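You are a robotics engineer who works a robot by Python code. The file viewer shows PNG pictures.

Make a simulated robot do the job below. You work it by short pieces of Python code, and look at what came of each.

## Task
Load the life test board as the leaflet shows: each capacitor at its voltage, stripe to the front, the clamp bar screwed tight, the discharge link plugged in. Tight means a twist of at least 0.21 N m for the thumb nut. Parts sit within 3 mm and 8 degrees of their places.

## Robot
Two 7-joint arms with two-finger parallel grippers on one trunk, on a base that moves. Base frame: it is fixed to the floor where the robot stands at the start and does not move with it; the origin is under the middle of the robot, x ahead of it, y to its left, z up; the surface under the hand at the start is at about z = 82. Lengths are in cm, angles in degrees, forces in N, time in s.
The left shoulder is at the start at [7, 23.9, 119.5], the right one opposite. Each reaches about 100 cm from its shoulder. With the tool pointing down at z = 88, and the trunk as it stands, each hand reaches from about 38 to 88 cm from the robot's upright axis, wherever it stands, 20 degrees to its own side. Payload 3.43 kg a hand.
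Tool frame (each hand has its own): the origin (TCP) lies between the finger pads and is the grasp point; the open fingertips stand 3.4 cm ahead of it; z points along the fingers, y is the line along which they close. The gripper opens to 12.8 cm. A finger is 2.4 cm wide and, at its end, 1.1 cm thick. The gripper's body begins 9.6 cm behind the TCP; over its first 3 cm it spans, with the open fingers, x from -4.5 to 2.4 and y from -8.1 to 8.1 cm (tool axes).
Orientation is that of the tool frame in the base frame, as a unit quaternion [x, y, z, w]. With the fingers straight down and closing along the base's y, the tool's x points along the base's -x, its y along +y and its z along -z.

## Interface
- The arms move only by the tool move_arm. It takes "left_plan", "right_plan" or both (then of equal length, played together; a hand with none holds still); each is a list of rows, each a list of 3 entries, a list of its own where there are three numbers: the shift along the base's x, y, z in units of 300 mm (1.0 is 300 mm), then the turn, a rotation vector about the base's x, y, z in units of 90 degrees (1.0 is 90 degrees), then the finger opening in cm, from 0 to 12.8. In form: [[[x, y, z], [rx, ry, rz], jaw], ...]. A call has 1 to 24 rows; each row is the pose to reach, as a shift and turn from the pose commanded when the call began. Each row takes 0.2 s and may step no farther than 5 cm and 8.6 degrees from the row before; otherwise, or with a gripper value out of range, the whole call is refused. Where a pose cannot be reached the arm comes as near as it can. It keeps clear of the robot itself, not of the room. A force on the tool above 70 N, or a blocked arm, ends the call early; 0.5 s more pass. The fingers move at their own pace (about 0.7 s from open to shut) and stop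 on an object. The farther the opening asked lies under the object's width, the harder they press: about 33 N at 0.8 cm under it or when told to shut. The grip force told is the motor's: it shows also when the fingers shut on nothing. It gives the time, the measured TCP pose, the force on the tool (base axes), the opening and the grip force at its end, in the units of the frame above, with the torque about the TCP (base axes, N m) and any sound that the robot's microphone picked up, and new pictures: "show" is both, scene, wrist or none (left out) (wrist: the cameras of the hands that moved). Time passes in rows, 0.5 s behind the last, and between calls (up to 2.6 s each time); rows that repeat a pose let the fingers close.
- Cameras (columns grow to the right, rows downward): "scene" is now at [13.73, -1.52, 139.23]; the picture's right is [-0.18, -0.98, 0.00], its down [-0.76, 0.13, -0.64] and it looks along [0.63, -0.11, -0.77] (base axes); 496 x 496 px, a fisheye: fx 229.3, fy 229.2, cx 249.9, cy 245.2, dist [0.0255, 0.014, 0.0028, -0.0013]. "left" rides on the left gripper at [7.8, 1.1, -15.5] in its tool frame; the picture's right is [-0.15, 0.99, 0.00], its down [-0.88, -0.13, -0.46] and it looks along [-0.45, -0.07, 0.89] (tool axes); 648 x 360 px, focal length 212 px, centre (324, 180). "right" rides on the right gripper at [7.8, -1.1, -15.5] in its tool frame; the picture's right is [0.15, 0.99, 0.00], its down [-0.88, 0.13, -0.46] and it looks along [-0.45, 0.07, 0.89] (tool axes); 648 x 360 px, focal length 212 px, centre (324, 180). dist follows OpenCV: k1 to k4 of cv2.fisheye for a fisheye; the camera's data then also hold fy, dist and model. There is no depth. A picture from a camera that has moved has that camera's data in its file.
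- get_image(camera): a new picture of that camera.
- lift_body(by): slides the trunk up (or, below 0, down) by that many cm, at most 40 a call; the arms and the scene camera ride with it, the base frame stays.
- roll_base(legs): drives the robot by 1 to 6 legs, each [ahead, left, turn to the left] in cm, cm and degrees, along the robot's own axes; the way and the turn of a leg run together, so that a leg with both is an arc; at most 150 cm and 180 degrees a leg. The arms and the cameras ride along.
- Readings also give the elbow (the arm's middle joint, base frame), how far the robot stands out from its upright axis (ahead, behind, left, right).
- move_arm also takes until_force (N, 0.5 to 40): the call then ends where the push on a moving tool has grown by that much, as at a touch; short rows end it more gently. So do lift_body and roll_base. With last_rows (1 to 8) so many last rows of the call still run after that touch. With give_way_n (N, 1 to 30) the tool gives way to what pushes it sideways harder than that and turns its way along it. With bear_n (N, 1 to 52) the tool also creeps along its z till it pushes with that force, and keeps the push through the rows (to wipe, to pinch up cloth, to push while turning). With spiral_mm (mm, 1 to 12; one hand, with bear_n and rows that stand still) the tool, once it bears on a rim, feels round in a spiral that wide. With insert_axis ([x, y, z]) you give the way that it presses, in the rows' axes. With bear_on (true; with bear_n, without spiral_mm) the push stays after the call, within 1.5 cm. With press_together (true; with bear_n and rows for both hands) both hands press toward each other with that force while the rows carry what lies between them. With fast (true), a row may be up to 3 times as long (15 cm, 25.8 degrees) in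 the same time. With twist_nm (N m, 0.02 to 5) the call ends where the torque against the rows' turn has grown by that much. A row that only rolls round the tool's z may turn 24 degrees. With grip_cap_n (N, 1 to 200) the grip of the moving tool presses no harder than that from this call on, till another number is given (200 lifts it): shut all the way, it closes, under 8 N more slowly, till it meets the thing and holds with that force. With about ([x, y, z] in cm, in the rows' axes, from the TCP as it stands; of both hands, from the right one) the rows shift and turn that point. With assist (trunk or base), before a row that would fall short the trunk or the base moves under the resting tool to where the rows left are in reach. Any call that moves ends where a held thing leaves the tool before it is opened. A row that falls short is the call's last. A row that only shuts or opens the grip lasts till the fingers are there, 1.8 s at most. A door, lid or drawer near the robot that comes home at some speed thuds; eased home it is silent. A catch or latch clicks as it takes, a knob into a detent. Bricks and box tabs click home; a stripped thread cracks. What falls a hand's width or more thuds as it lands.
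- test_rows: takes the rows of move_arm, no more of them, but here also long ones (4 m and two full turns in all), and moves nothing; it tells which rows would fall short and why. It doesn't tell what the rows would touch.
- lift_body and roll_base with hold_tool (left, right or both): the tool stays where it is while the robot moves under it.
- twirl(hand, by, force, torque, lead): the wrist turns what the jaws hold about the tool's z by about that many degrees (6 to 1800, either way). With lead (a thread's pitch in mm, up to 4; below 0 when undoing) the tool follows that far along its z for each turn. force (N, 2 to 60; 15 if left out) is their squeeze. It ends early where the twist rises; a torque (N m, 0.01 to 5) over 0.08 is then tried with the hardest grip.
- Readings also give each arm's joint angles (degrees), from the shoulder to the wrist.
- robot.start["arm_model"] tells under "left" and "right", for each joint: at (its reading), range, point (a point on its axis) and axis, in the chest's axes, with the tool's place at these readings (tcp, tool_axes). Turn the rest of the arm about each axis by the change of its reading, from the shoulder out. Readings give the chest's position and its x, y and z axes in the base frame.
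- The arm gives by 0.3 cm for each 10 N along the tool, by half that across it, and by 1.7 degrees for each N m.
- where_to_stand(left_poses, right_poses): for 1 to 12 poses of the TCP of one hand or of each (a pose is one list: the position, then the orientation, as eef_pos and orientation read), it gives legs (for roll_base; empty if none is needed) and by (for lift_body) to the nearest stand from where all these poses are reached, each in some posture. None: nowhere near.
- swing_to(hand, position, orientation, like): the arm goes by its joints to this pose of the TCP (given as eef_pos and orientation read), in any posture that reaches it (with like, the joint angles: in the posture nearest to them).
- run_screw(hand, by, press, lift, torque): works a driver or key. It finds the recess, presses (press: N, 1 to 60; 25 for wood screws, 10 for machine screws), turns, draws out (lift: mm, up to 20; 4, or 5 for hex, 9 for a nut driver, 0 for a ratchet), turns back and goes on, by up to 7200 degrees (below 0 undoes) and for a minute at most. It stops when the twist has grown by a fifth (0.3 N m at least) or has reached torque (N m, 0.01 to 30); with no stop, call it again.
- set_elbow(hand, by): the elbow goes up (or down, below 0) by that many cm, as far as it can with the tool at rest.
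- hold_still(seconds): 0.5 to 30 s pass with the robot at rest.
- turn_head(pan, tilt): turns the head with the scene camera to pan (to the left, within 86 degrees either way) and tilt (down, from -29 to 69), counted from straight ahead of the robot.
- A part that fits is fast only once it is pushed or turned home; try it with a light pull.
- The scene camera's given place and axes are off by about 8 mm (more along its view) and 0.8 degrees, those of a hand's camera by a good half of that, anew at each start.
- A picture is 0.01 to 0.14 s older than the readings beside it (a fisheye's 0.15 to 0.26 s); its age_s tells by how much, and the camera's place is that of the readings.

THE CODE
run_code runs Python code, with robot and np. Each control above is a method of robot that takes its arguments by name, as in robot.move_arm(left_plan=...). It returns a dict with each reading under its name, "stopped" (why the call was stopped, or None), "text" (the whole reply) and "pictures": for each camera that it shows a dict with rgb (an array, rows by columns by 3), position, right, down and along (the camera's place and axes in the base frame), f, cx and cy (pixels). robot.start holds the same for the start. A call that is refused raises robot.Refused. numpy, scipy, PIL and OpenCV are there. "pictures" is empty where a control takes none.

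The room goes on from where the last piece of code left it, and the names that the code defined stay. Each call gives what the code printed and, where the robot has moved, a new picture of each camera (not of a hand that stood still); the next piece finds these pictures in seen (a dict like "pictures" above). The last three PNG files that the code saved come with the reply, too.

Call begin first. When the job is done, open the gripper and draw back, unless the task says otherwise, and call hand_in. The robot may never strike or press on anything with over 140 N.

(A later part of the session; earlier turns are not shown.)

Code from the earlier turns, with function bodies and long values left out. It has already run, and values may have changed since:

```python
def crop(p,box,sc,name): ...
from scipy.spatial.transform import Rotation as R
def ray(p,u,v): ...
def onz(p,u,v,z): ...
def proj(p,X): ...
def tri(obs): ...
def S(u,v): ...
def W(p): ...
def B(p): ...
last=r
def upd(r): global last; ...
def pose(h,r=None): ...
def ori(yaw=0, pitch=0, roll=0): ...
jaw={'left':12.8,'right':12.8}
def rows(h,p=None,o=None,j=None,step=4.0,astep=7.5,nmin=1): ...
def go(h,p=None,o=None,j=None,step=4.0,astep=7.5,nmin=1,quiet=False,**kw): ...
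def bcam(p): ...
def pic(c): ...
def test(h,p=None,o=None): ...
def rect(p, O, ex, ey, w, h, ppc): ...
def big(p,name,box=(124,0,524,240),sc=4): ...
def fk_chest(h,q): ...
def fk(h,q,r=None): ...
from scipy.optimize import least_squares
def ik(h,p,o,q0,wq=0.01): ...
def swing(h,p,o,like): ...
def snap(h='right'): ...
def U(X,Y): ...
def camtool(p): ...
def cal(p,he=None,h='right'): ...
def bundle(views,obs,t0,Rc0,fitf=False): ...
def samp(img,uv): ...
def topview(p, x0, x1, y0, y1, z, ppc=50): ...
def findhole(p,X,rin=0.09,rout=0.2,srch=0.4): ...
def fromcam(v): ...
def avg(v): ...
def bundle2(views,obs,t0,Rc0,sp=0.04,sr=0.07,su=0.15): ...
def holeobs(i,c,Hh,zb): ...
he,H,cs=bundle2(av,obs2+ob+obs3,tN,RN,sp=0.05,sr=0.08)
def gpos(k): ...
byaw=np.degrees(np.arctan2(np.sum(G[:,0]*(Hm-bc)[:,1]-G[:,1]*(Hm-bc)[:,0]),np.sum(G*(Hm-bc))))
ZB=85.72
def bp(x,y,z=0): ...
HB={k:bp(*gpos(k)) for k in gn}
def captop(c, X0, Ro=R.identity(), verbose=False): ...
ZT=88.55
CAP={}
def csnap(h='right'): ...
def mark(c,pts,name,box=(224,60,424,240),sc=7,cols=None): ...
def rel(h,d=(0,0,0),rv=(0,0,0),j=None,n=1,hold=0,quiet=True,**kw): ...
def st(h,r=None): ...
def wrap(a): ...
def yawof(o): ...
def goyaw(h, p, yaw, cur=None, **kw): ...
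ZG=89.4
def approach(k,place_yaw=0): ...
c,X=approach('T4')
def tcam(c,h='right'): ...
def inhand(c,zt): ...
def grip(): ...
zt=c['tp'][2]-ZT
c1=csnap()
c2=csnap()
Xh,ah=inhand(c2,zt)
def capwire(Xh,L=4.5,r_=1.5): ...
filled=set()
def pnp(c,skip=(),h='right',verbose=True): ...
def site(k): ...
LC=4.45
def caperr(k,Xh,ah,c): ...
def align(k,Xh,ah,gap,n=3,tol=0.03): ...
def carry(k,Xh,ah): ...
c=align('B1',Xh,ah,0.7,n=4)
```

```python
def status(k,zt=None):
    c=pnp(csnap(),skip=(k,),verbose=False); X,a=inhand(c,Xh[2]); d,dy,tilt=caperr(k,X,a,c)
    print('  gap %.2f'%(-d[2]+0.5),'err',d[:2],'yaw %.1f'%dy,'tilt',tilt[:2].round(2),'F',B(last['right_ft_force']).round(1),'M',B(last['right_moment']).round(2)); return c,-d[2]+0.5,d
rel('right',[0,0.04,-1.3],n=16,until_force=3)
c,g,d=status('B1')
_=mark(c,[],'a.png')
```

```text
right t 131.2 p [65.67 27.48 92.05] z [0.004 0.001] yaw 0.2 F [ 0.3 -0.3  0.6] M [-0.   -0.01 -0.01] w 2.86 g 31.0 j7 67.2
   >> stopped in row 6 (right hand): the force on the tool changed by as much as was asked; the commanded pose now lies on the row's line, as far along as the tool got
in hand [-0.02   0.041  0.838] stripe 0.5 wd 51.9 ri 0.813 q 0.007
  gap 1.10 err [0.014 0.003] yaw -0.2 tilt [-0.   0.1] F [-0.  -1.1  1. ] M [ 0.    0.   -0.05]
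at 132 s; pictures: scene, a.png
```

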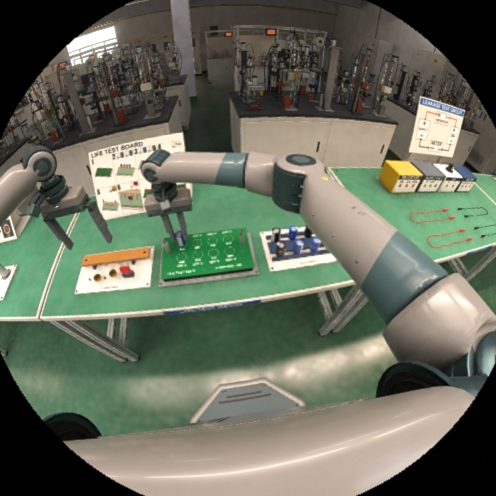

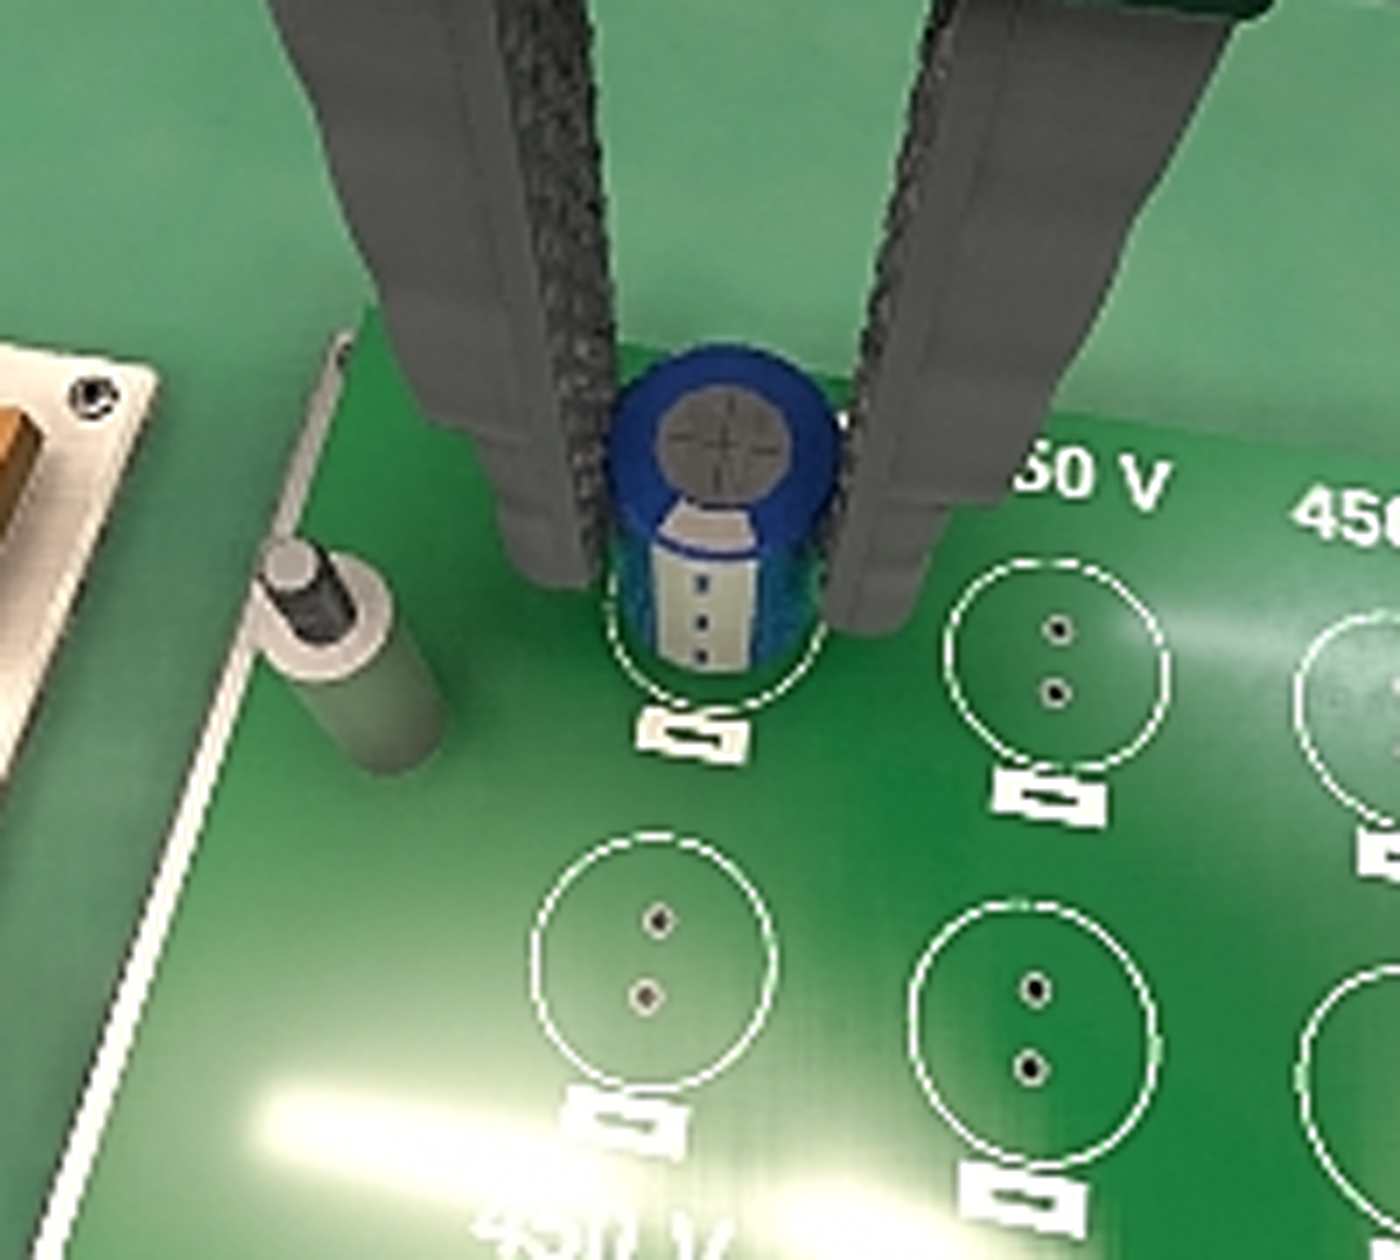

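```python
rel('right',[0,0,-0.6],n=12,until_force=7)
c,g,d=status('B1')
```

```text
right t 133.9 p [65.67 27.53 92.05] z [0.003 0.003] yaw 0.2 F [ 0.5 -0.4  0.3] M [-0.   -0.01 -0.03] w 2.86 g 31.3 j7 67.1
   >> stopped in row 9 (right hand): the force on the tool changed by as much as was asked; the commanded pose now lies on the row's line, as far along as the tool got
in hand [-0.022  0.041  0.838] stripe 0.5 wd 51.8 ri 0.813 q 0.007
  gap 1.10 err [0.014 0.01 ] yaw -0.2 tilt [-0.13  0.09] F [-0.4 -1.   0.2] M [ 0.01 -0.    0.01]
at 134 s; pictures: scene
```

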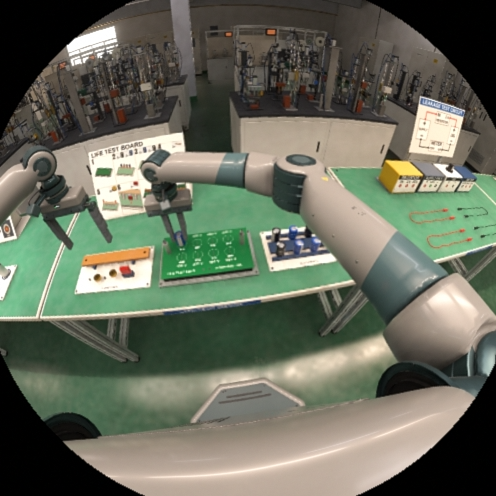

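```python
r=rel('right',n=3,bear_n=12,spiral_mm=3,quiet=False)
c,g,d=status('B1')
_=mark(c,[],'a.png')
```

```text
right t 150.2 p [65.57 27.86 91.65] z [-0.012 -0.048] yaw -0.4 F [-1.4 -3.   0.7] M [-0.13  0.05 -0.05] w 2.86 g 30.8 j7 66.5
   >> the right tool went since the first touch: [0.12, 0.3, -0.43]
   >> stopped in row 3 (right hand): it sank and bears again, or is held from two sides; the commanded pose is now the measured one
in hand [-0.038  0.042  0.838] stripe 0.1 wd 52.3 ri 0.811 q 0.009
  gap 0.68 err [ 0.11  -0.025] yaw 0.2 tilt [ 2.48 -0.74] F [-1.  -2.8 -0.6] M [-0.14  0.08  0.  ]
at 151 s; pictures: scene, right, a.png
```

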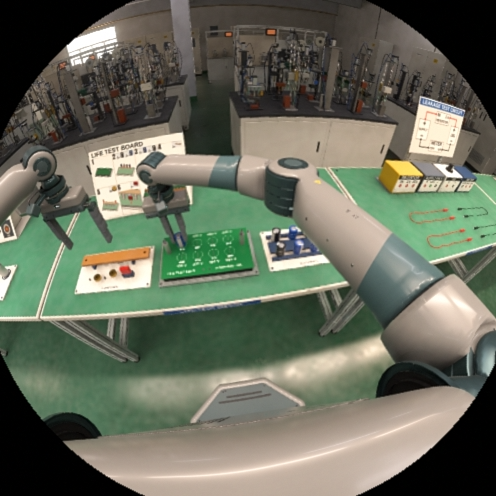

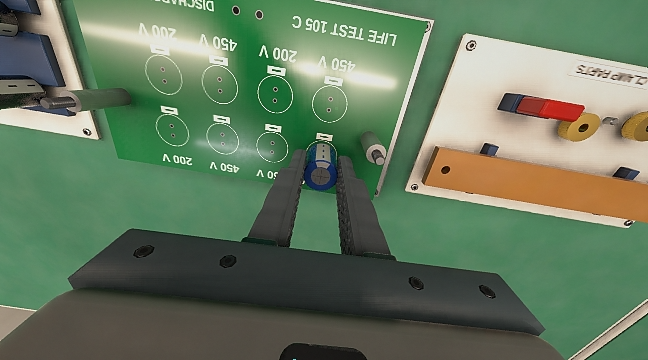

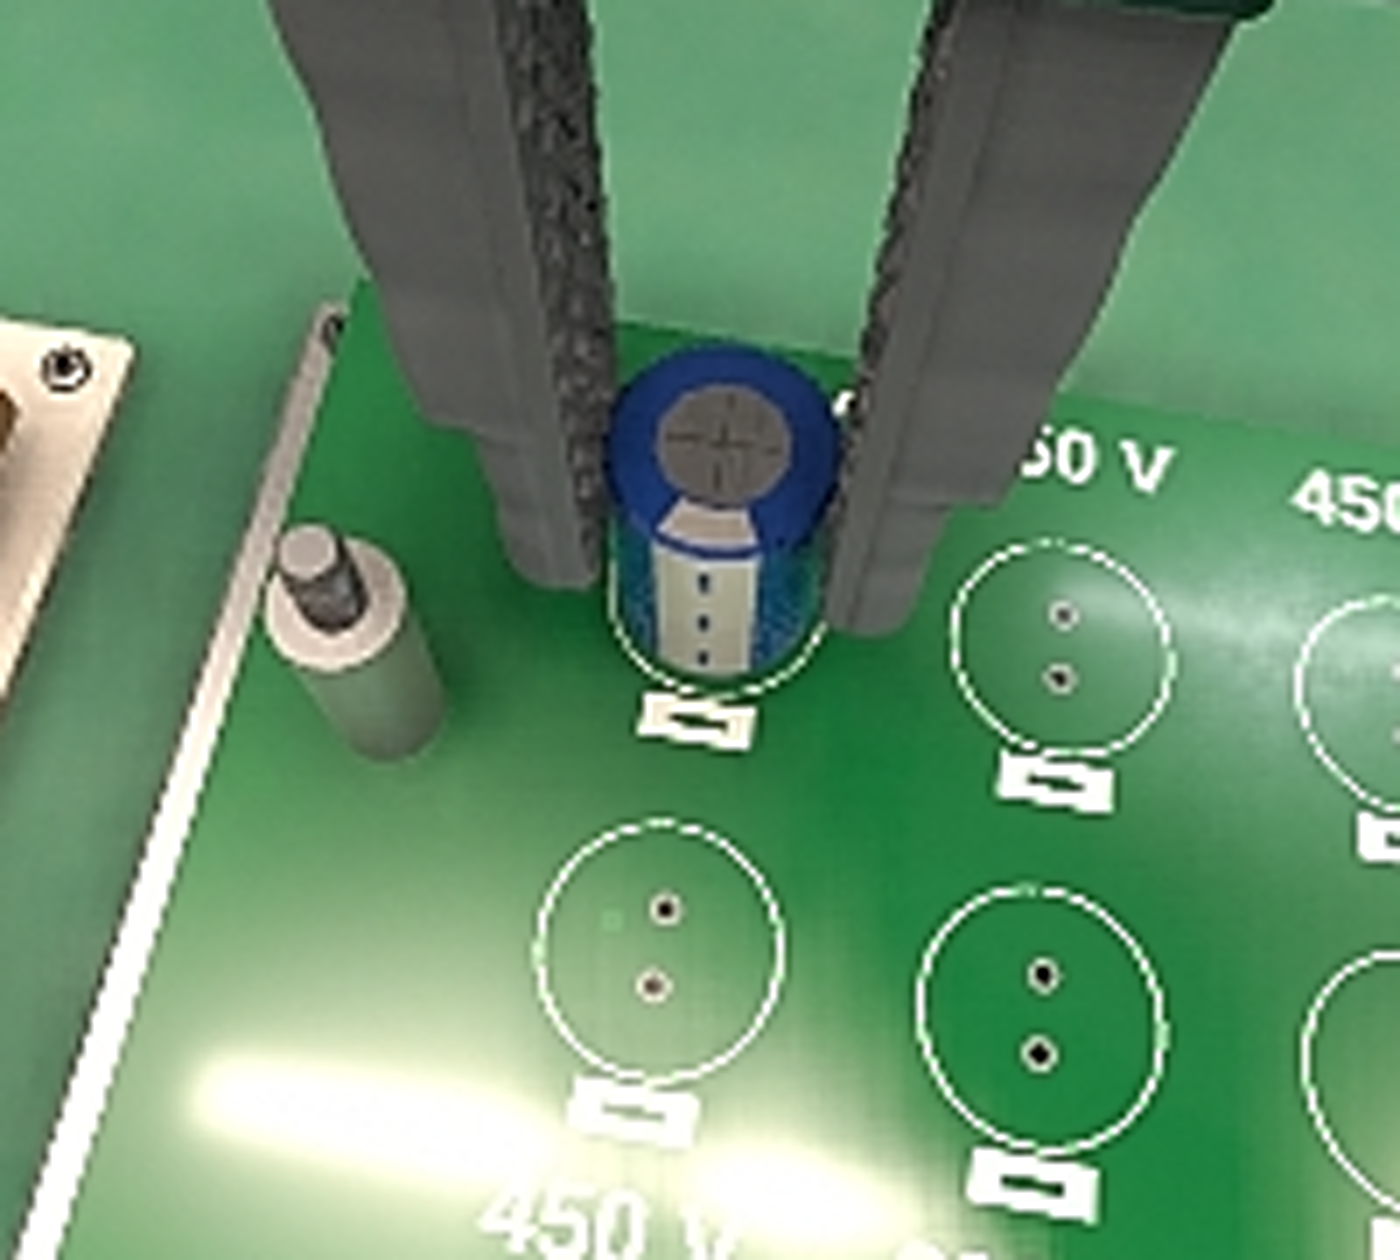

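```python
X,a=inhand(c,Xh[2]); d,dy,tilt=caperr('B1',X,a,c)
rel('right',[0,0,0],tilt,n=6,about=list(W(c['to'].apply(Xh+[0,0,LC+0.6]))),quiet=False)
c,g,d=status('B1')
rel('right',[0,0,-1.2],n=16,until_force=15)
c,g,d=status('B1')
_=mark(c,[],'a.png')
```

```text
in hand [-0.038  0.042  0.838] stripe 0.1 wd 52.3 ri 0.811 q 0.009
right t 152.2 p [65.58 27.53 91.62] z [-0.002 -0.   ] yaw -0.7 F [-0.5 -2.1  0.7] M [-0.12  0.01  0.  ] w 2.86 g 31.5 j7 67.7
in hand [-0.037  0.042  0.838] stripe 0.2 wd 52.5 ri 0.811 q 0.010
  gap 0.67 err [ 0.115 -0.006] yaw 0.3 tilt [ 0.02 -0.12] F [-1.2 -2.   0. ] M [-0.17  0.01  0.01]
right t 156.0 p [65.5  27.46 91.39] z [-0.002  0.002] yaw -0.7 F [-1.9 -1.5  1.4] M [-0.14  0.04  0.  ] w 2.86 g 30.9 j7 67.4
   >> heard: snap
   >> stopped in row 14 (right hand): the force on the tool changed by as much as was asked; the commanded pose now lies on the row's line, as far along as the tool got
in hand [-0.039  0.042  0.838] stripe 0.2 wd 52.3 ri 0.811 q 0.009
  gap 0.47 err [ 0.1   -0.005] yaw 0.2 tilt [-0.06 -0.2 ] F [-1.6 -1.9  0.7] M [-0.13  0.06  0.  ]
at 157 s; pictures: scene, a.png
```

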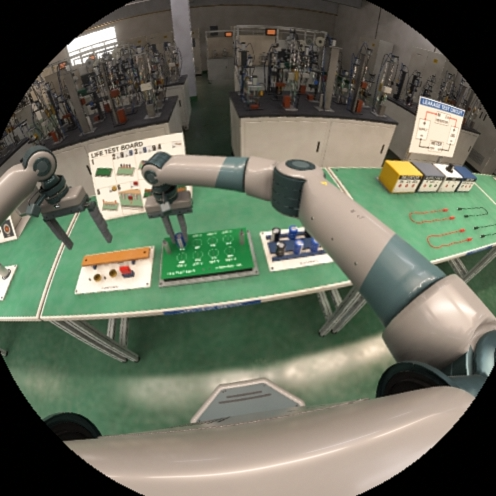

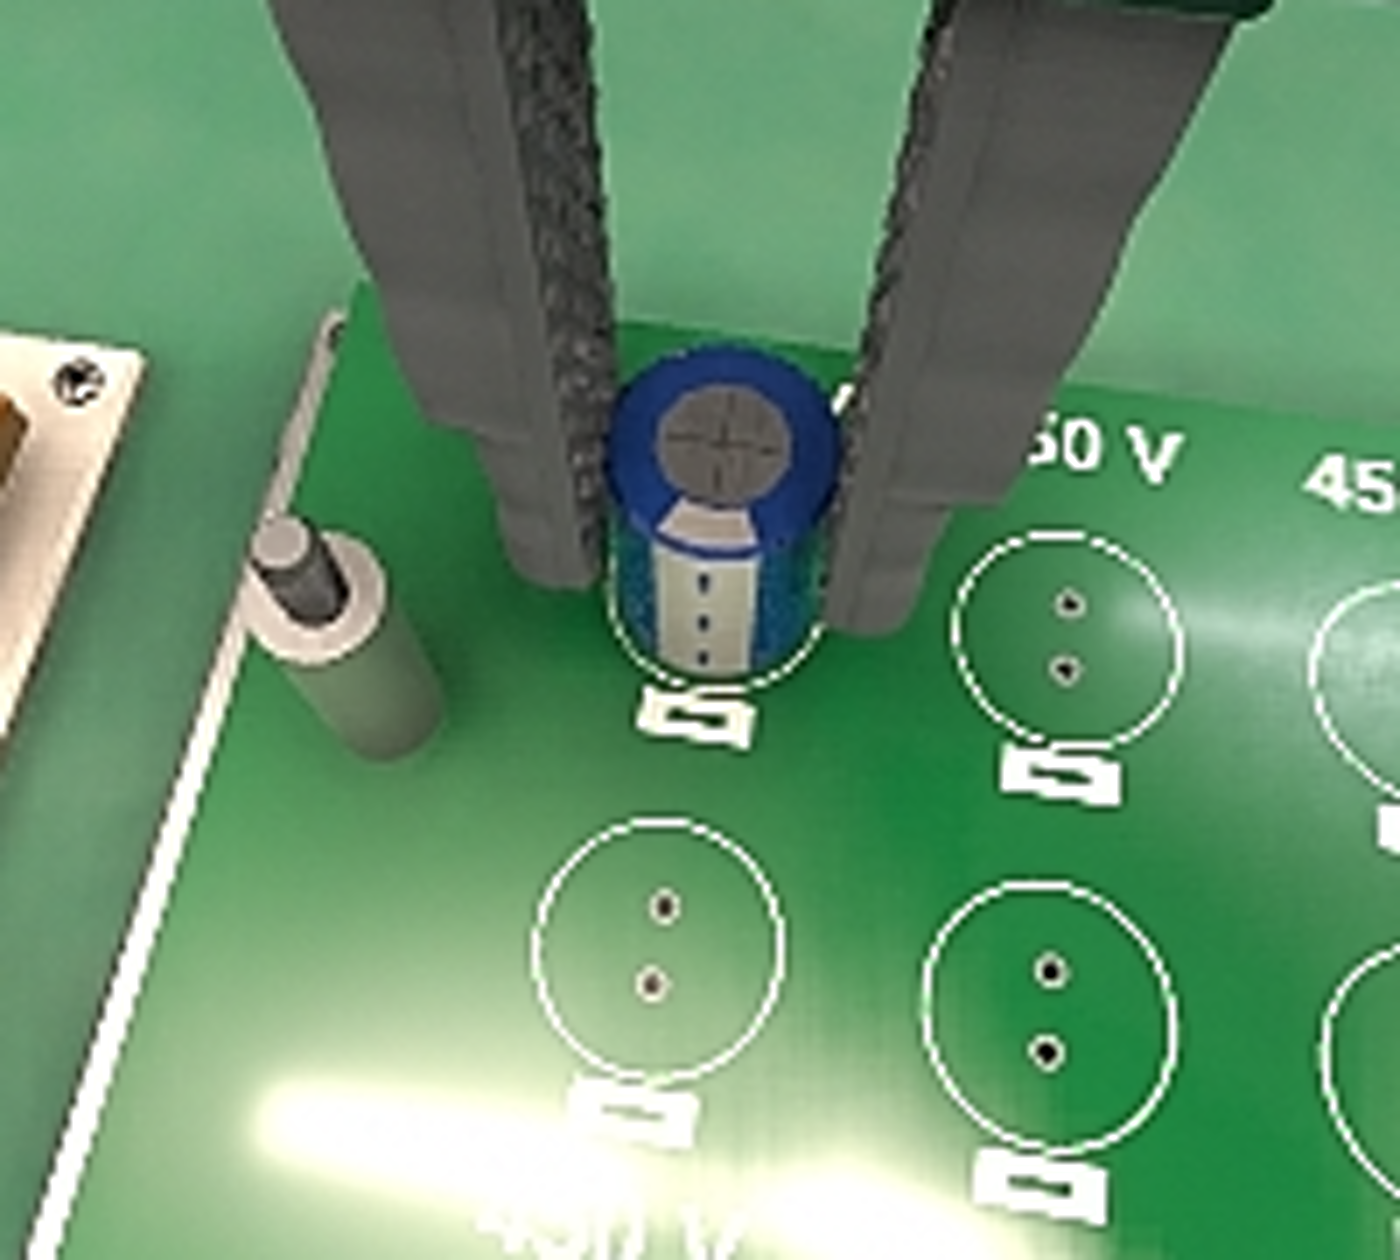

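```python
rel('right',[0,0,-0.8],n=10,until_force=18)
c,g,d=status('B1')
rel('right',[0,0,0.4],n=8,until_force=3)
c,g,d=status('B1')
rel('right',j=3.8,hold=3)
c=pnp(csnap(),skip=('B1',)); filled.add('B1')
rel('right',[0,0,7],n=6,until_force=5,quiet=False)
cc=[c]
for pos,o in [([66,24,97],ori(0)),([66,25,97],ori(70)),([64,24,97],ori(150))]:
    go('right',pos,o,j=8,quiet=True); cc.append(pnp(csnap()))
oo=[]
for c in cc:
    X,a,wd,ri,q=captop(c,site('B1')+[0,0,4.6]); print(X,a,ri,q); oo.append((c,*proj(c,X)[0]))
print(tri(oo),site('B1'))
```

```text
in hand [-0.041  0.042  0.838] stripe 0.2 wd 52.3 ri 0.810 q 0.010
  gap 0.45 err [ 0.103 -0.004] yaw 0.3 tilt [-0.09  0.22] F [-2.  -4.1 17.5] M [-0.21 -0.04  0.  ]
in hand [-0.04   0.042  0.838] stripe 0.2 wd 52.3 ri 0.809 q 0.009
  gap 0.46 err [ 0.103 -0.002] yaw 0.2 tilt [-0.11  0.04] F [-2.5 -3.1  8. ] M [-0.16  0.01 -0.03]
pnp n 15 corr [-0.01  0.03  0.06 -0.03  0.02 -0.01] rms 0.06
right t 167.5 p [65.56 27.53 97.88] z [0.002 0.002] yaw -0.5 F [ 0.4  0.6 -0.9] M [-0.01 -0.   -0.02] w 3.74 g 0.0 j7 68.4
pnp n 15 corr [-0.01  0.09  0.03  0.01 -0.01  0.05] rms 0.08
pnp n 14 corr [-0.04  0.03  0.04  0.02 -0.   -0.02] rms 0.07
pnp n 14 corr [ 0.01  0.03  0.02  0.02 -0.01 -0.01] rms 0.06
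[65.641 27.548 90.32 ] 179.66077571252424 0.8266017471114718 0.006430322750217821
[65.651 27.518 90.32 ] 179.07268394560901 0.8337694258380431 0.006585207504273938
[65.688 27.48  90.32 ] 178.03326125216495 0.8186920428460953 0.010498056099852549
[65.742 27.511 90.32 ] 178.16851356223947 0.8223367507189346 0.007892498213953658
(array([65.704, 27.55 , 90.176]), [array([-0. , -0.1]), array([0., 0.]), array([-0. ,  0.1]), array([0., 0.])]) [65.606 27.544 85.72 ]
at 176 s; pictures: scene, right
```

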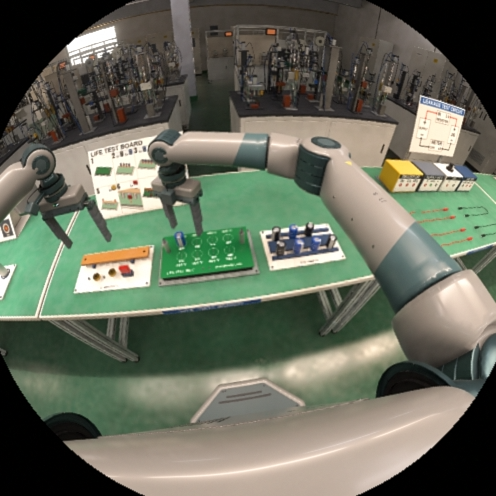

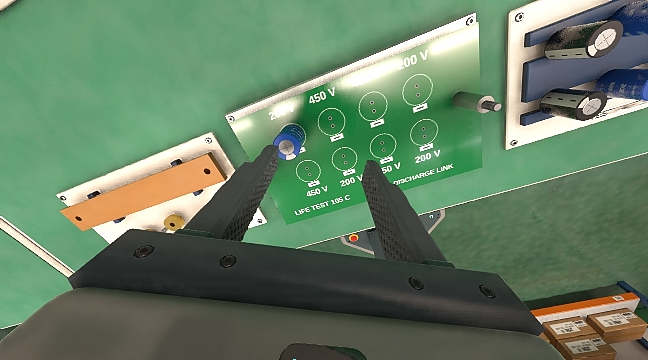

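```python
ZT=88.12; LC=4.5; ZG=89.2
for i in (1,2,3,5,6,7,8):
    k='T%d'%i; out=[]
    for j in range(5):
        if (j,i) in ((0,1),(1,3),(1,4),(2,1),(3,4),(3,8),(0,4)): continue
        X,a,wd,ri,q=captop(cs[7+j],[*H[k][:2],ZT]); out.append([*X[:2],a,wd,ri,q])
    out=np.array(out); out[:,2]=out[0,2]+(out[:,2]-out[0,2]+180)%360-180
    CAP[k]=np.mean(out,0)[:3]; print(k,np.mean(out,0),out[:,:2].std(0))
def approach(k,place_yaw=0):
    x,y,a=CAP[k]; turn=wrap(180+byaw-a); gy=wrap(place_yaw+byaw-turn-60)+60
    print(k,'grasp yaw',gy)
    p=pose('right')[0]
    if p[2]<97.5: go('right',[p[0],p[1],98],quiet=True)
    goyaw('right',[x,y,98],gy,j=4.6,quiet=True)
    go('right',[x,y,93],ori(gy),step=2.5,quiet=True)
    c=csnap(); X,ang,wd,ri,q=captop(c,[x,y,ZT]); d=X-c['tp']; print('hover',X,'%.1f %.1f %.3f %.3f'%(ang,wd,ri,q),'d',d)
    assert np.hypot(X[0]-x,X[1]-y)<0.5 and q<0.03
    rv=(ori(gy)*c['to'].inv()).as_rotvec(degrees=True)
    r=rel('right',[d[0],d[1],ZG-c['tp'][2]],rv,n=6,until_force=4)
    assert not r['stopped']
    for it in range(2):
        c=csnap(); X,ang,wd,ri,q=captop(c,X); d=X-c['tp']; tl=np.degrees(np.cross(c['to'].apply([0,0,1]),[0,0,-1]))
        print('down',X,'%.1f %.1f %.3f %.3f'%(ang,wd,ri,q),'tool',c['to'].inv().apply(d),'tilt',tl[:2])
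        if (np.hypot(*d[:2])<0.1 and np.linalg.norm(tl)<0.45) or it: break
        rel('right',[d[0],d[1],0],tl,n=2)
    return c,X
def pick(k,place_yaw=0):
    c,X=approach(k,place_yaw); z0=c['tp'][2]
    grip(); c1=csnap(); zt=(z0+c1['tp'][2])/2-ZT
    tl=c1['to'].inv().apply([0,0,-1]); print('vertical in tool',tl)
    rel('right',[0,0,2],n=4); rel('right',[0,0,9],n=4)
    c2=csnap(); Xh,ah=inhand(c2,zt); st('right')
    return Xh,ah,c2
Xh,ah,c2=pick('T8')
_=mark(tcam(c2),capwire(Xh,4.5,1.48),'a.png',box=(284,130,364,210),sc=10)
carry('B2',Xh,ah)
c=align('B2',Xh,ah,0.45,n=5,tol=0.04)
```

```text
T1 [ 64.193  -4.234 118.142  52.819   0.836   0.014] [0.036 0.057]
T2 [ 64.128 -10.238 -84.672  52.675   0.831   0.01 ] [0.042 0.049]
T3 [ 64.076 -16.247 -30.172  51.744   0.835   0.011] [0.038 0.041]
T5 [57.798 -4.173 49.53  51.629  0.834  0.014] [0.036 0.045]
T6 [  57.738  -10.167 -145.473   51.207    0.826    0.013] [0.034 0.047]
T7 [  57.68   -16.166 -120.236   51.71     0.826    0.012] [0.038 0.048]
T8 [ 57.623 -22.169 154.66   52.671   0.832   0.012] [0.034 0.053]
T8 grasp yaw -25.339878140485837
hover [ 57.68  -22.243  88.12 ] 154.4 52.5 0.827 0.007 d [-0.022 -0.023 -4.8  ]
down [ 57.608 -22.188  88.12 ] 154.2 51.6 0.834 0.014 tool [-0.015 -0.033  1.069] tilt [-0.184 -0.029]
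right t 190.8 p [ 57.66 -22.17  89.13] z [-0.004  0.004] yaw -25.4 F [-0.3 -0.1 -0.3] M [-0.   -0.01 -0.02] w 2.84 g 31.9 j7 70.4
vertical in tool [-0.005 -0.002  1.   ]
in hand [-0.001  0.063  1.083] stripe 0.7 wd 52.1 ri 0.839 q 0.009
right t 194.5 p [ 57.72 -22.24 100.18] z [-0.004  0.004] yaw -25.1 F [-0.1 -0.4  0.1] M [ 0.   -0.01  0.06] w 2.84 g 32.6 j7 71.1
right t 201.3 p [65.61 22.27 93.18] z [0.002 0.   ] yaw 0.1 F [-0.3  0.7 -0.4] M [-0.01 -0.02  0.02] w 2.84 g 32.4 j7 68.4
pnp n 14 corr [-0.04 -0.02  0.07 -0.03  0.01 -0.07] rms 0.06
err [ 0.003  0.036 -0.901] yaw 0.12 tilt [-0.053  0.007]
pnp n 14 corr [-0.05 -0.04  0.01  0.02  0.01  0.05] rms 0.07
err [ 0.013 -0.016 -0.125] yaw 0.12 tilt [-0.006  0.102]
pnp n 13 corr [-0.05  0.09  0.02  0.03 -0.02  0.07] rms 0.06
err [ 0.009 -0.036 -0.005] yaw 0.11 tilt [-0.008  0.036]
at 205 s; pictures: scene, right, a.png
```

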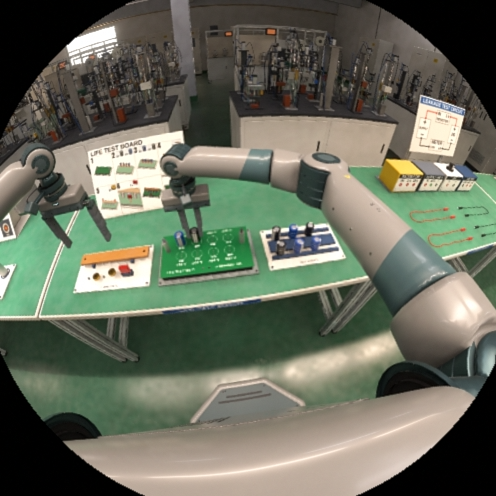

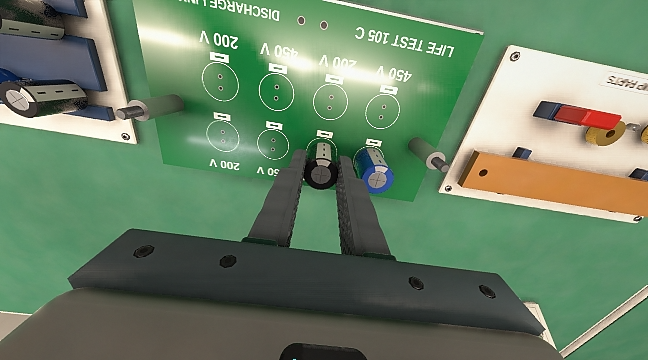

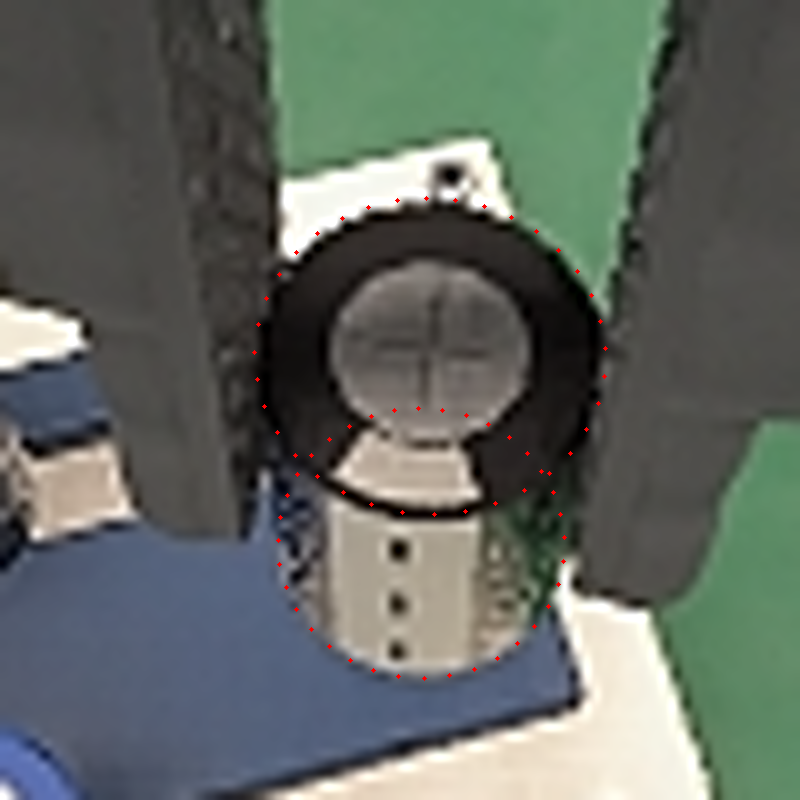

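```python
d,dy,tilt=caperr('B2',Xh,ah,c)
rel('right',[d[0],d[1],-1.2],n=16,until_force=4)
c,g,d=status('B2')
```

```text
right t 207.2 p [65.57 22.33 91.65] z [-0.002 -0.002] yaw 0.1 F [-0.7 -0.1  0.8] M [-0.05  0.02 -0.03] w 2.84 g 32.1 j7 67.9
   >> stopped in row 10 (right hand): the force on the tool changed by as much as was asked; the commanded pose now lies on the row's line, as far along as the tool got
in hand [-0.011  0.066  1.083] stripe 0.7 wd 51.8 ri 0.843 q 0.007
  gap 0.50 err [-0.045 -0.008] yaw 0.1 tilt [ 0.16 -0.09] F [-0.7 -0.6  0. ] M [-0.06 -0.03 -0.07]
at 208 s; pictures: scene, right
```

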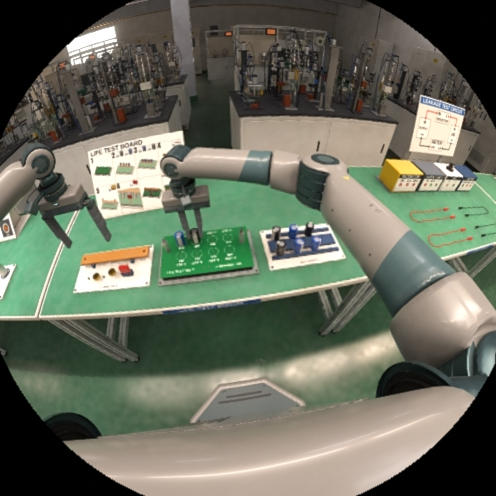

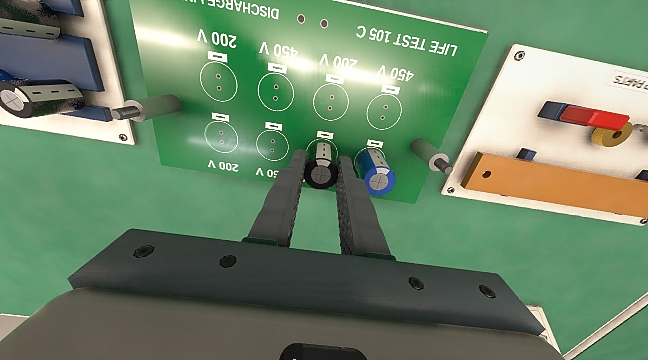

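```python
g0=g
rel('right',[0,0,-0.9],n=12,until_force=9)
c,g,d=status('B2')
if g<g0-0.1:
    rel('right',[0,0,-1.2],n=14,until_force=16)
    c,g,d=status('B2')
```

```text
right t 210.0 p [65.71 22.25 91.63] z [-0.002 -0.002] yaw 0.1 F [ 0.1 -1.2 -0.5] M [-0.02  0.01  0.  ] w 2.84 g 32.2 j7 67.9
   >> stopped in row 9 (right hand): the force on the tool changed by as much as was asked; the commanded pose now lies on the row's line, as far along as the tool got
in hand [-0.01   0.065  1.083] stripe 0.7 wd 51.8 ri 0.843 q 0.007
  gap 0.45 err [-0.041 -0.007] yaw 0.2 tilt [ 0.15 -0.11] F [ 0.4 -1.7 -0.3] M [-0.07  0.    0.01]
at 211 s; pictures: scene
```

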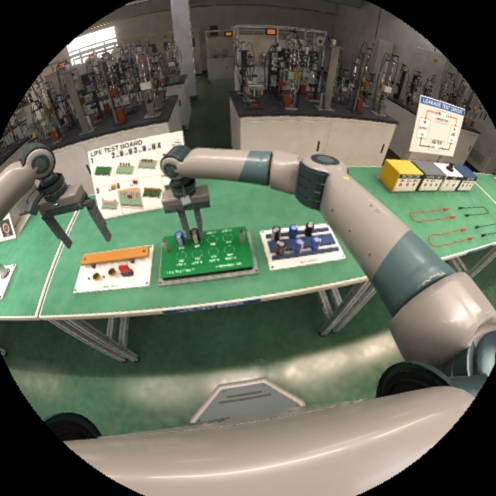

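```python
rel('right',[-0.06,0.0,0],n=2)
rel('right',[0,0,-1.0],n=14,until_force=13)
c,g,d=status('B2')
```

```text
right t 214.3 p [65.65 22.28 91.49] z [-0.003 -0.003] yaw 0.1 F [ 0.5 -0.6  1.4] M [-0.05  0.06 -0.06] w 2.84 g 32.3 j7 67.8
   >> stopped in row 14 (right hand): the force on the tool changed by as much as was asked; the commanded pose now lies on the row's line, as far along as the tool got
in hand [-0.011  0.066  1.083] stripe 0.6 wd 51.8 ri 0.843 q 0.007
  gap 0.25 err [-0.021 -0.012] yaw 0.1 tilt [ 0.13 -0.07] F [ 0.5 -1.3  0.7] M [-0.03  0.03 -0.01]
at 215 s; pictures: scene
```

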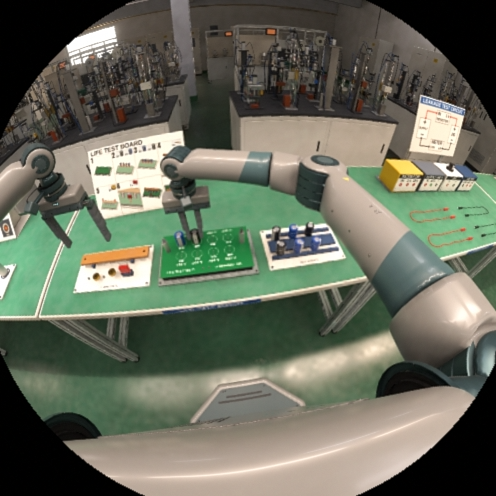

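```python
rel('right',[0,0,-1.3],n=16,until_force=20,quiet=False)
c,g,d=status('B2')
```

```text
right t 218.1 p [65.62 22.34 91.17] z [-0.002 -0.   ] yaw 0.1 F [-1.  -1.7 19.5] M [-0.    0.15 -0.04] w 2.84 g 32.3 j7 67.4
   >> heard: snap
in hand [-0.013  0.065  1.083] stripe 0.6 wd 51.7 ri 0.844 q 0.007
  gap -0.06 err [-0.023 -0.01 ] yaw 0.1 tilt [ 0.02 -0.02] F [-0.7 -0.6 20.3] M [-0.07  0.08 -0.05]
at 219 s; pictures: scene, right
```

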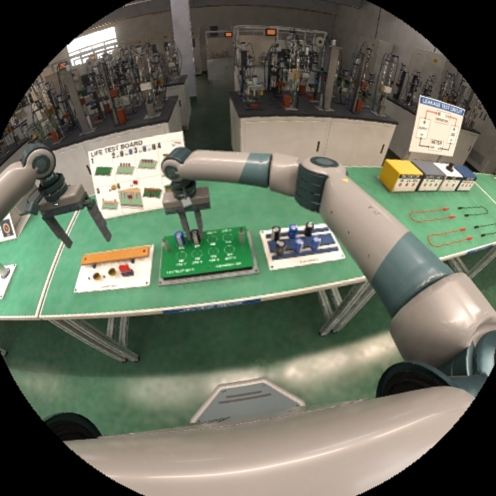

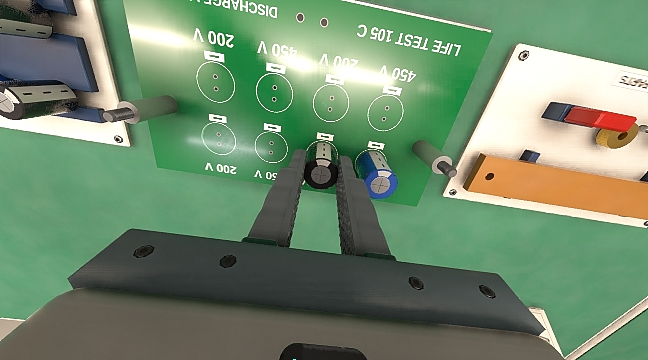

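```python
def release(k):
    fz=B(robot.hold_still(seconds=0.6)['right_ft_force'])[2]
    if fz>3: rel('right',[0,0,min(0.6,(fz-1)*0.03)],n=3)
    rel('right',j=3.7,hold=3); filled.add(k)
    c=pnp(csnap(),verbose=False); X,a,wd,ri,q=captop(c,site(k)+[0,0,4.5]); print(k,'released: off',(X-site(k))[:2],'stripe %.1f'%wrap(a-180-byaw),'ri %.3f'%ri)
    r=rel('right',[0,0,7],n=6,until_force=5)
    return c
def insert(k,c):
    d,dy,tilt=caperr(k,Xh,ah,c)
    rel('right',[d[0],d[1],-1.0],n=14,until_force=4)
    c,g,d=status(k)
    if np.hypot(*d[:2])>0.03 and g>0.35: rel('right',[d[0],d[1],0],n=2)
    r=rel('right',[0,0,-1.0],n=14,until_force=13); snapd='snap' in r['text']
    c,g,d=status(k)
    if g>0.4: print('NOT IN'); return False
    if not snapd:
        r=rel('right',[0,0,-(g+0.95)],n=14,until_force=20,quiet=False); snapd='snap' in r['text']
        c,g,d=status(k)
    return snapd and g<0.12
release('B2')
Xh,ah,c2=pick('T1')
_=mark(tcam(c2),capwire(Xh,4.5,1.48),'a.png',box=(284,130,364,210),sc=8)
carry('B3',Xh,ah)
c=align('B3',Xh,ah,0.4,n=5,tol=0.04)
ok=insert('B3',c); print(ok)
if ok: release('B3')
```

```text
B2 released: off [0.003 0.008] stripe -0.0 ri 0.839
T1 grasp yaw -61.85825116774936
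hover [64.215 -4.261 88.12 ] 119.1 51.1 0.830 0.010 d [ 0.106  0.094 -4.919]
down [64.227 -4.198 88.12 ] 119.1 51.8 0.826 0.006 tool [0.007 0.011 1.111] tilt [-0.108 -0.073]
right t 236.0 p [64.35 -4.31 89.21] z [-0.005 -0.003] yaw -61.7 F [0.6 0.5 0.5] M [ 0.01  0.   -0.02] w 2.85 g 30.0 j7 119.0
vertical in tool [0.    0.005 1.   ]
in hand [0.037 0.054 1.115] stripe -0.9 wd 51.9 ri 0.830 q 0.010
right t 239.6 p [ 64.23  -4.4  100.17] z [-0.006 -0.004] yaw -61.7 F [-0.4  0.2 -1.6] M [-0.   -0.02 -0.04] w 2.85 g 30.0 j7 120.3
right t 245.1 p [65.35 17.05 93.28] z [-0.003 -0.005] yaw -1.5 F [0.1 0.4 0. ] M [ 0.01 -0.05  0.04] w 2.85 g 29.9 j7 69.2
pnp n 12 corr [ 0.   -0.    0.03  0.03  0.01  0.05] rms 0.07
err [ 0.175  0.083 -1.088] yaw -0.06 tilt [ 0.232 -0.206]
pnp n 12 corr [-0.08 -0.05  0.08  0.06  0.01  0.01] rms 0.06
err [-0.091  0.12   0.067] yaw -0.07 tilt [-0.168  0.222]
pnp n 12 corr [ 0.02  0.02  0.03 -0.   -0.01 -0.01] rms 0.06
err [ 0.009 -0.017 -0.045] yaw -0.08 tilt [-0.154  0.273]
right t 251.2 p [65.53 17.05 91.93] z [ 0.006 -0.001] yaw -1.5 F [ 0.9 -0.9  0.6] M [-0.02 -0.03 -0.04] w 2.85 g 30.4 j7 69.1
   >> stopped in row 11 (right hand): the force on the tool changed by as much as was asked; the commanded pose now lies on the row's line, as far along as the tool got
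in hand [0.036 0.06  1.115] stripe -1.1 wd 52.3 ri 0.842 q 0.008
  gap 0.56 err [0.013 0.006] yaw -0.2 tilt [-0.06  0.38] F [ 1.2 -0.2  0.3] M [-0.04  0.02 -0.04]
right t 255.1 p [65.62 17.21 91.59] z [ 0.004 -0.001] yaw -1.5 F [-0.1 -1.   0.1] M [-0.05  0.04 -0.05] w 2.85 g 30.8 j7 69.0
   >> stopped in row 14 (right hand): the force on the tool changed by as much as was asked; the commanded pose now lies on the row's line, as far along as the tool got
in hand [0.036 0.059 1.115] stripe -1.1 wd 52.3 ri 0.841 q 0.009
  gap 0.28 err [-0.008  0.001] yaw -0.2 tilt [0.  0.3] F [ 0.5 -0.6  0.2] M [-0.04 -0.02 -0.04]
right t 258.5 p [65.68 17.1  91.28] z [0.006 0.001] yaw -1.5 F [-0.2 -2.  17.6] M [-0.17  0.15 -0.04] w 2.85 g 30.3 j7 68.6
   >> heard: snap
in hand [0.035 0.06  1.115] stripe -1.2 wd 52.3 ri 0.841 q 0.009
  gap -0.01 err [-0.009  0.002] yaw -0.2 tilt [-0.04  0.35] F [-0.9 -3.7 18.8] M [-0.18  0.17 -0.02]
True
B3 released: off [-0.013  0.002] stripe -0.1 ri 0.840
at 266 s; pictures: scene, right, a.png
```

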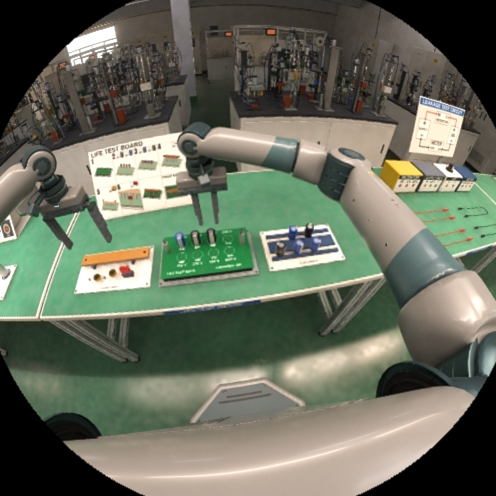

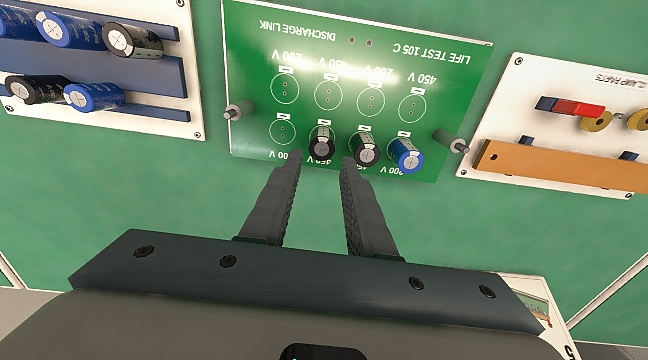

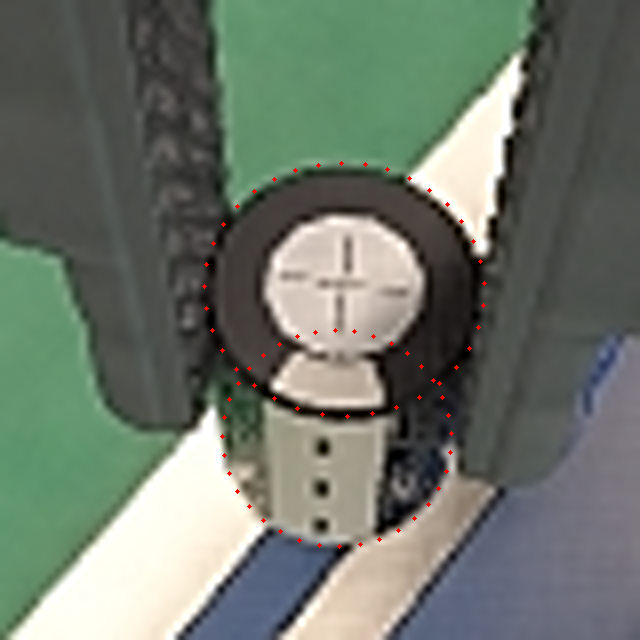

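```python
go('right',[62,-10,101],ori(0),j=12.8,quiet=True)
go('right',[63,-11,100],ori(0,62),quiet=True)
go('right',[63,-11,94.5],ori(0,62),until_force=5)
c=csnap(); _=mark(c,[],'a.png',box=(200,0,450,140),sc=6)
go('right',[62,-10,101],ori(0,50),quiet=True)
go('right',[60,-10,101],ori(0,0))
```

```text
right t 273.5 p [ 63.12 -11.01  94.57] z [ 0.882 -0.005] yaw -0.4 F [ 0.1  0.5 -0.2] M [0.01 0.02 0.01] w 12.77 g 0.0 j7 87.1
right t 276.9 p [ 59.98 -10.08 101.01] z [0.002 0.002] yaw 0.1 F [ 0.7 -0.6  0. ] M [-0.06  0.01  0.04] w 12.77 g 0.1 j7 59.2
at 277 s; pictures: scene, right, a.png
```

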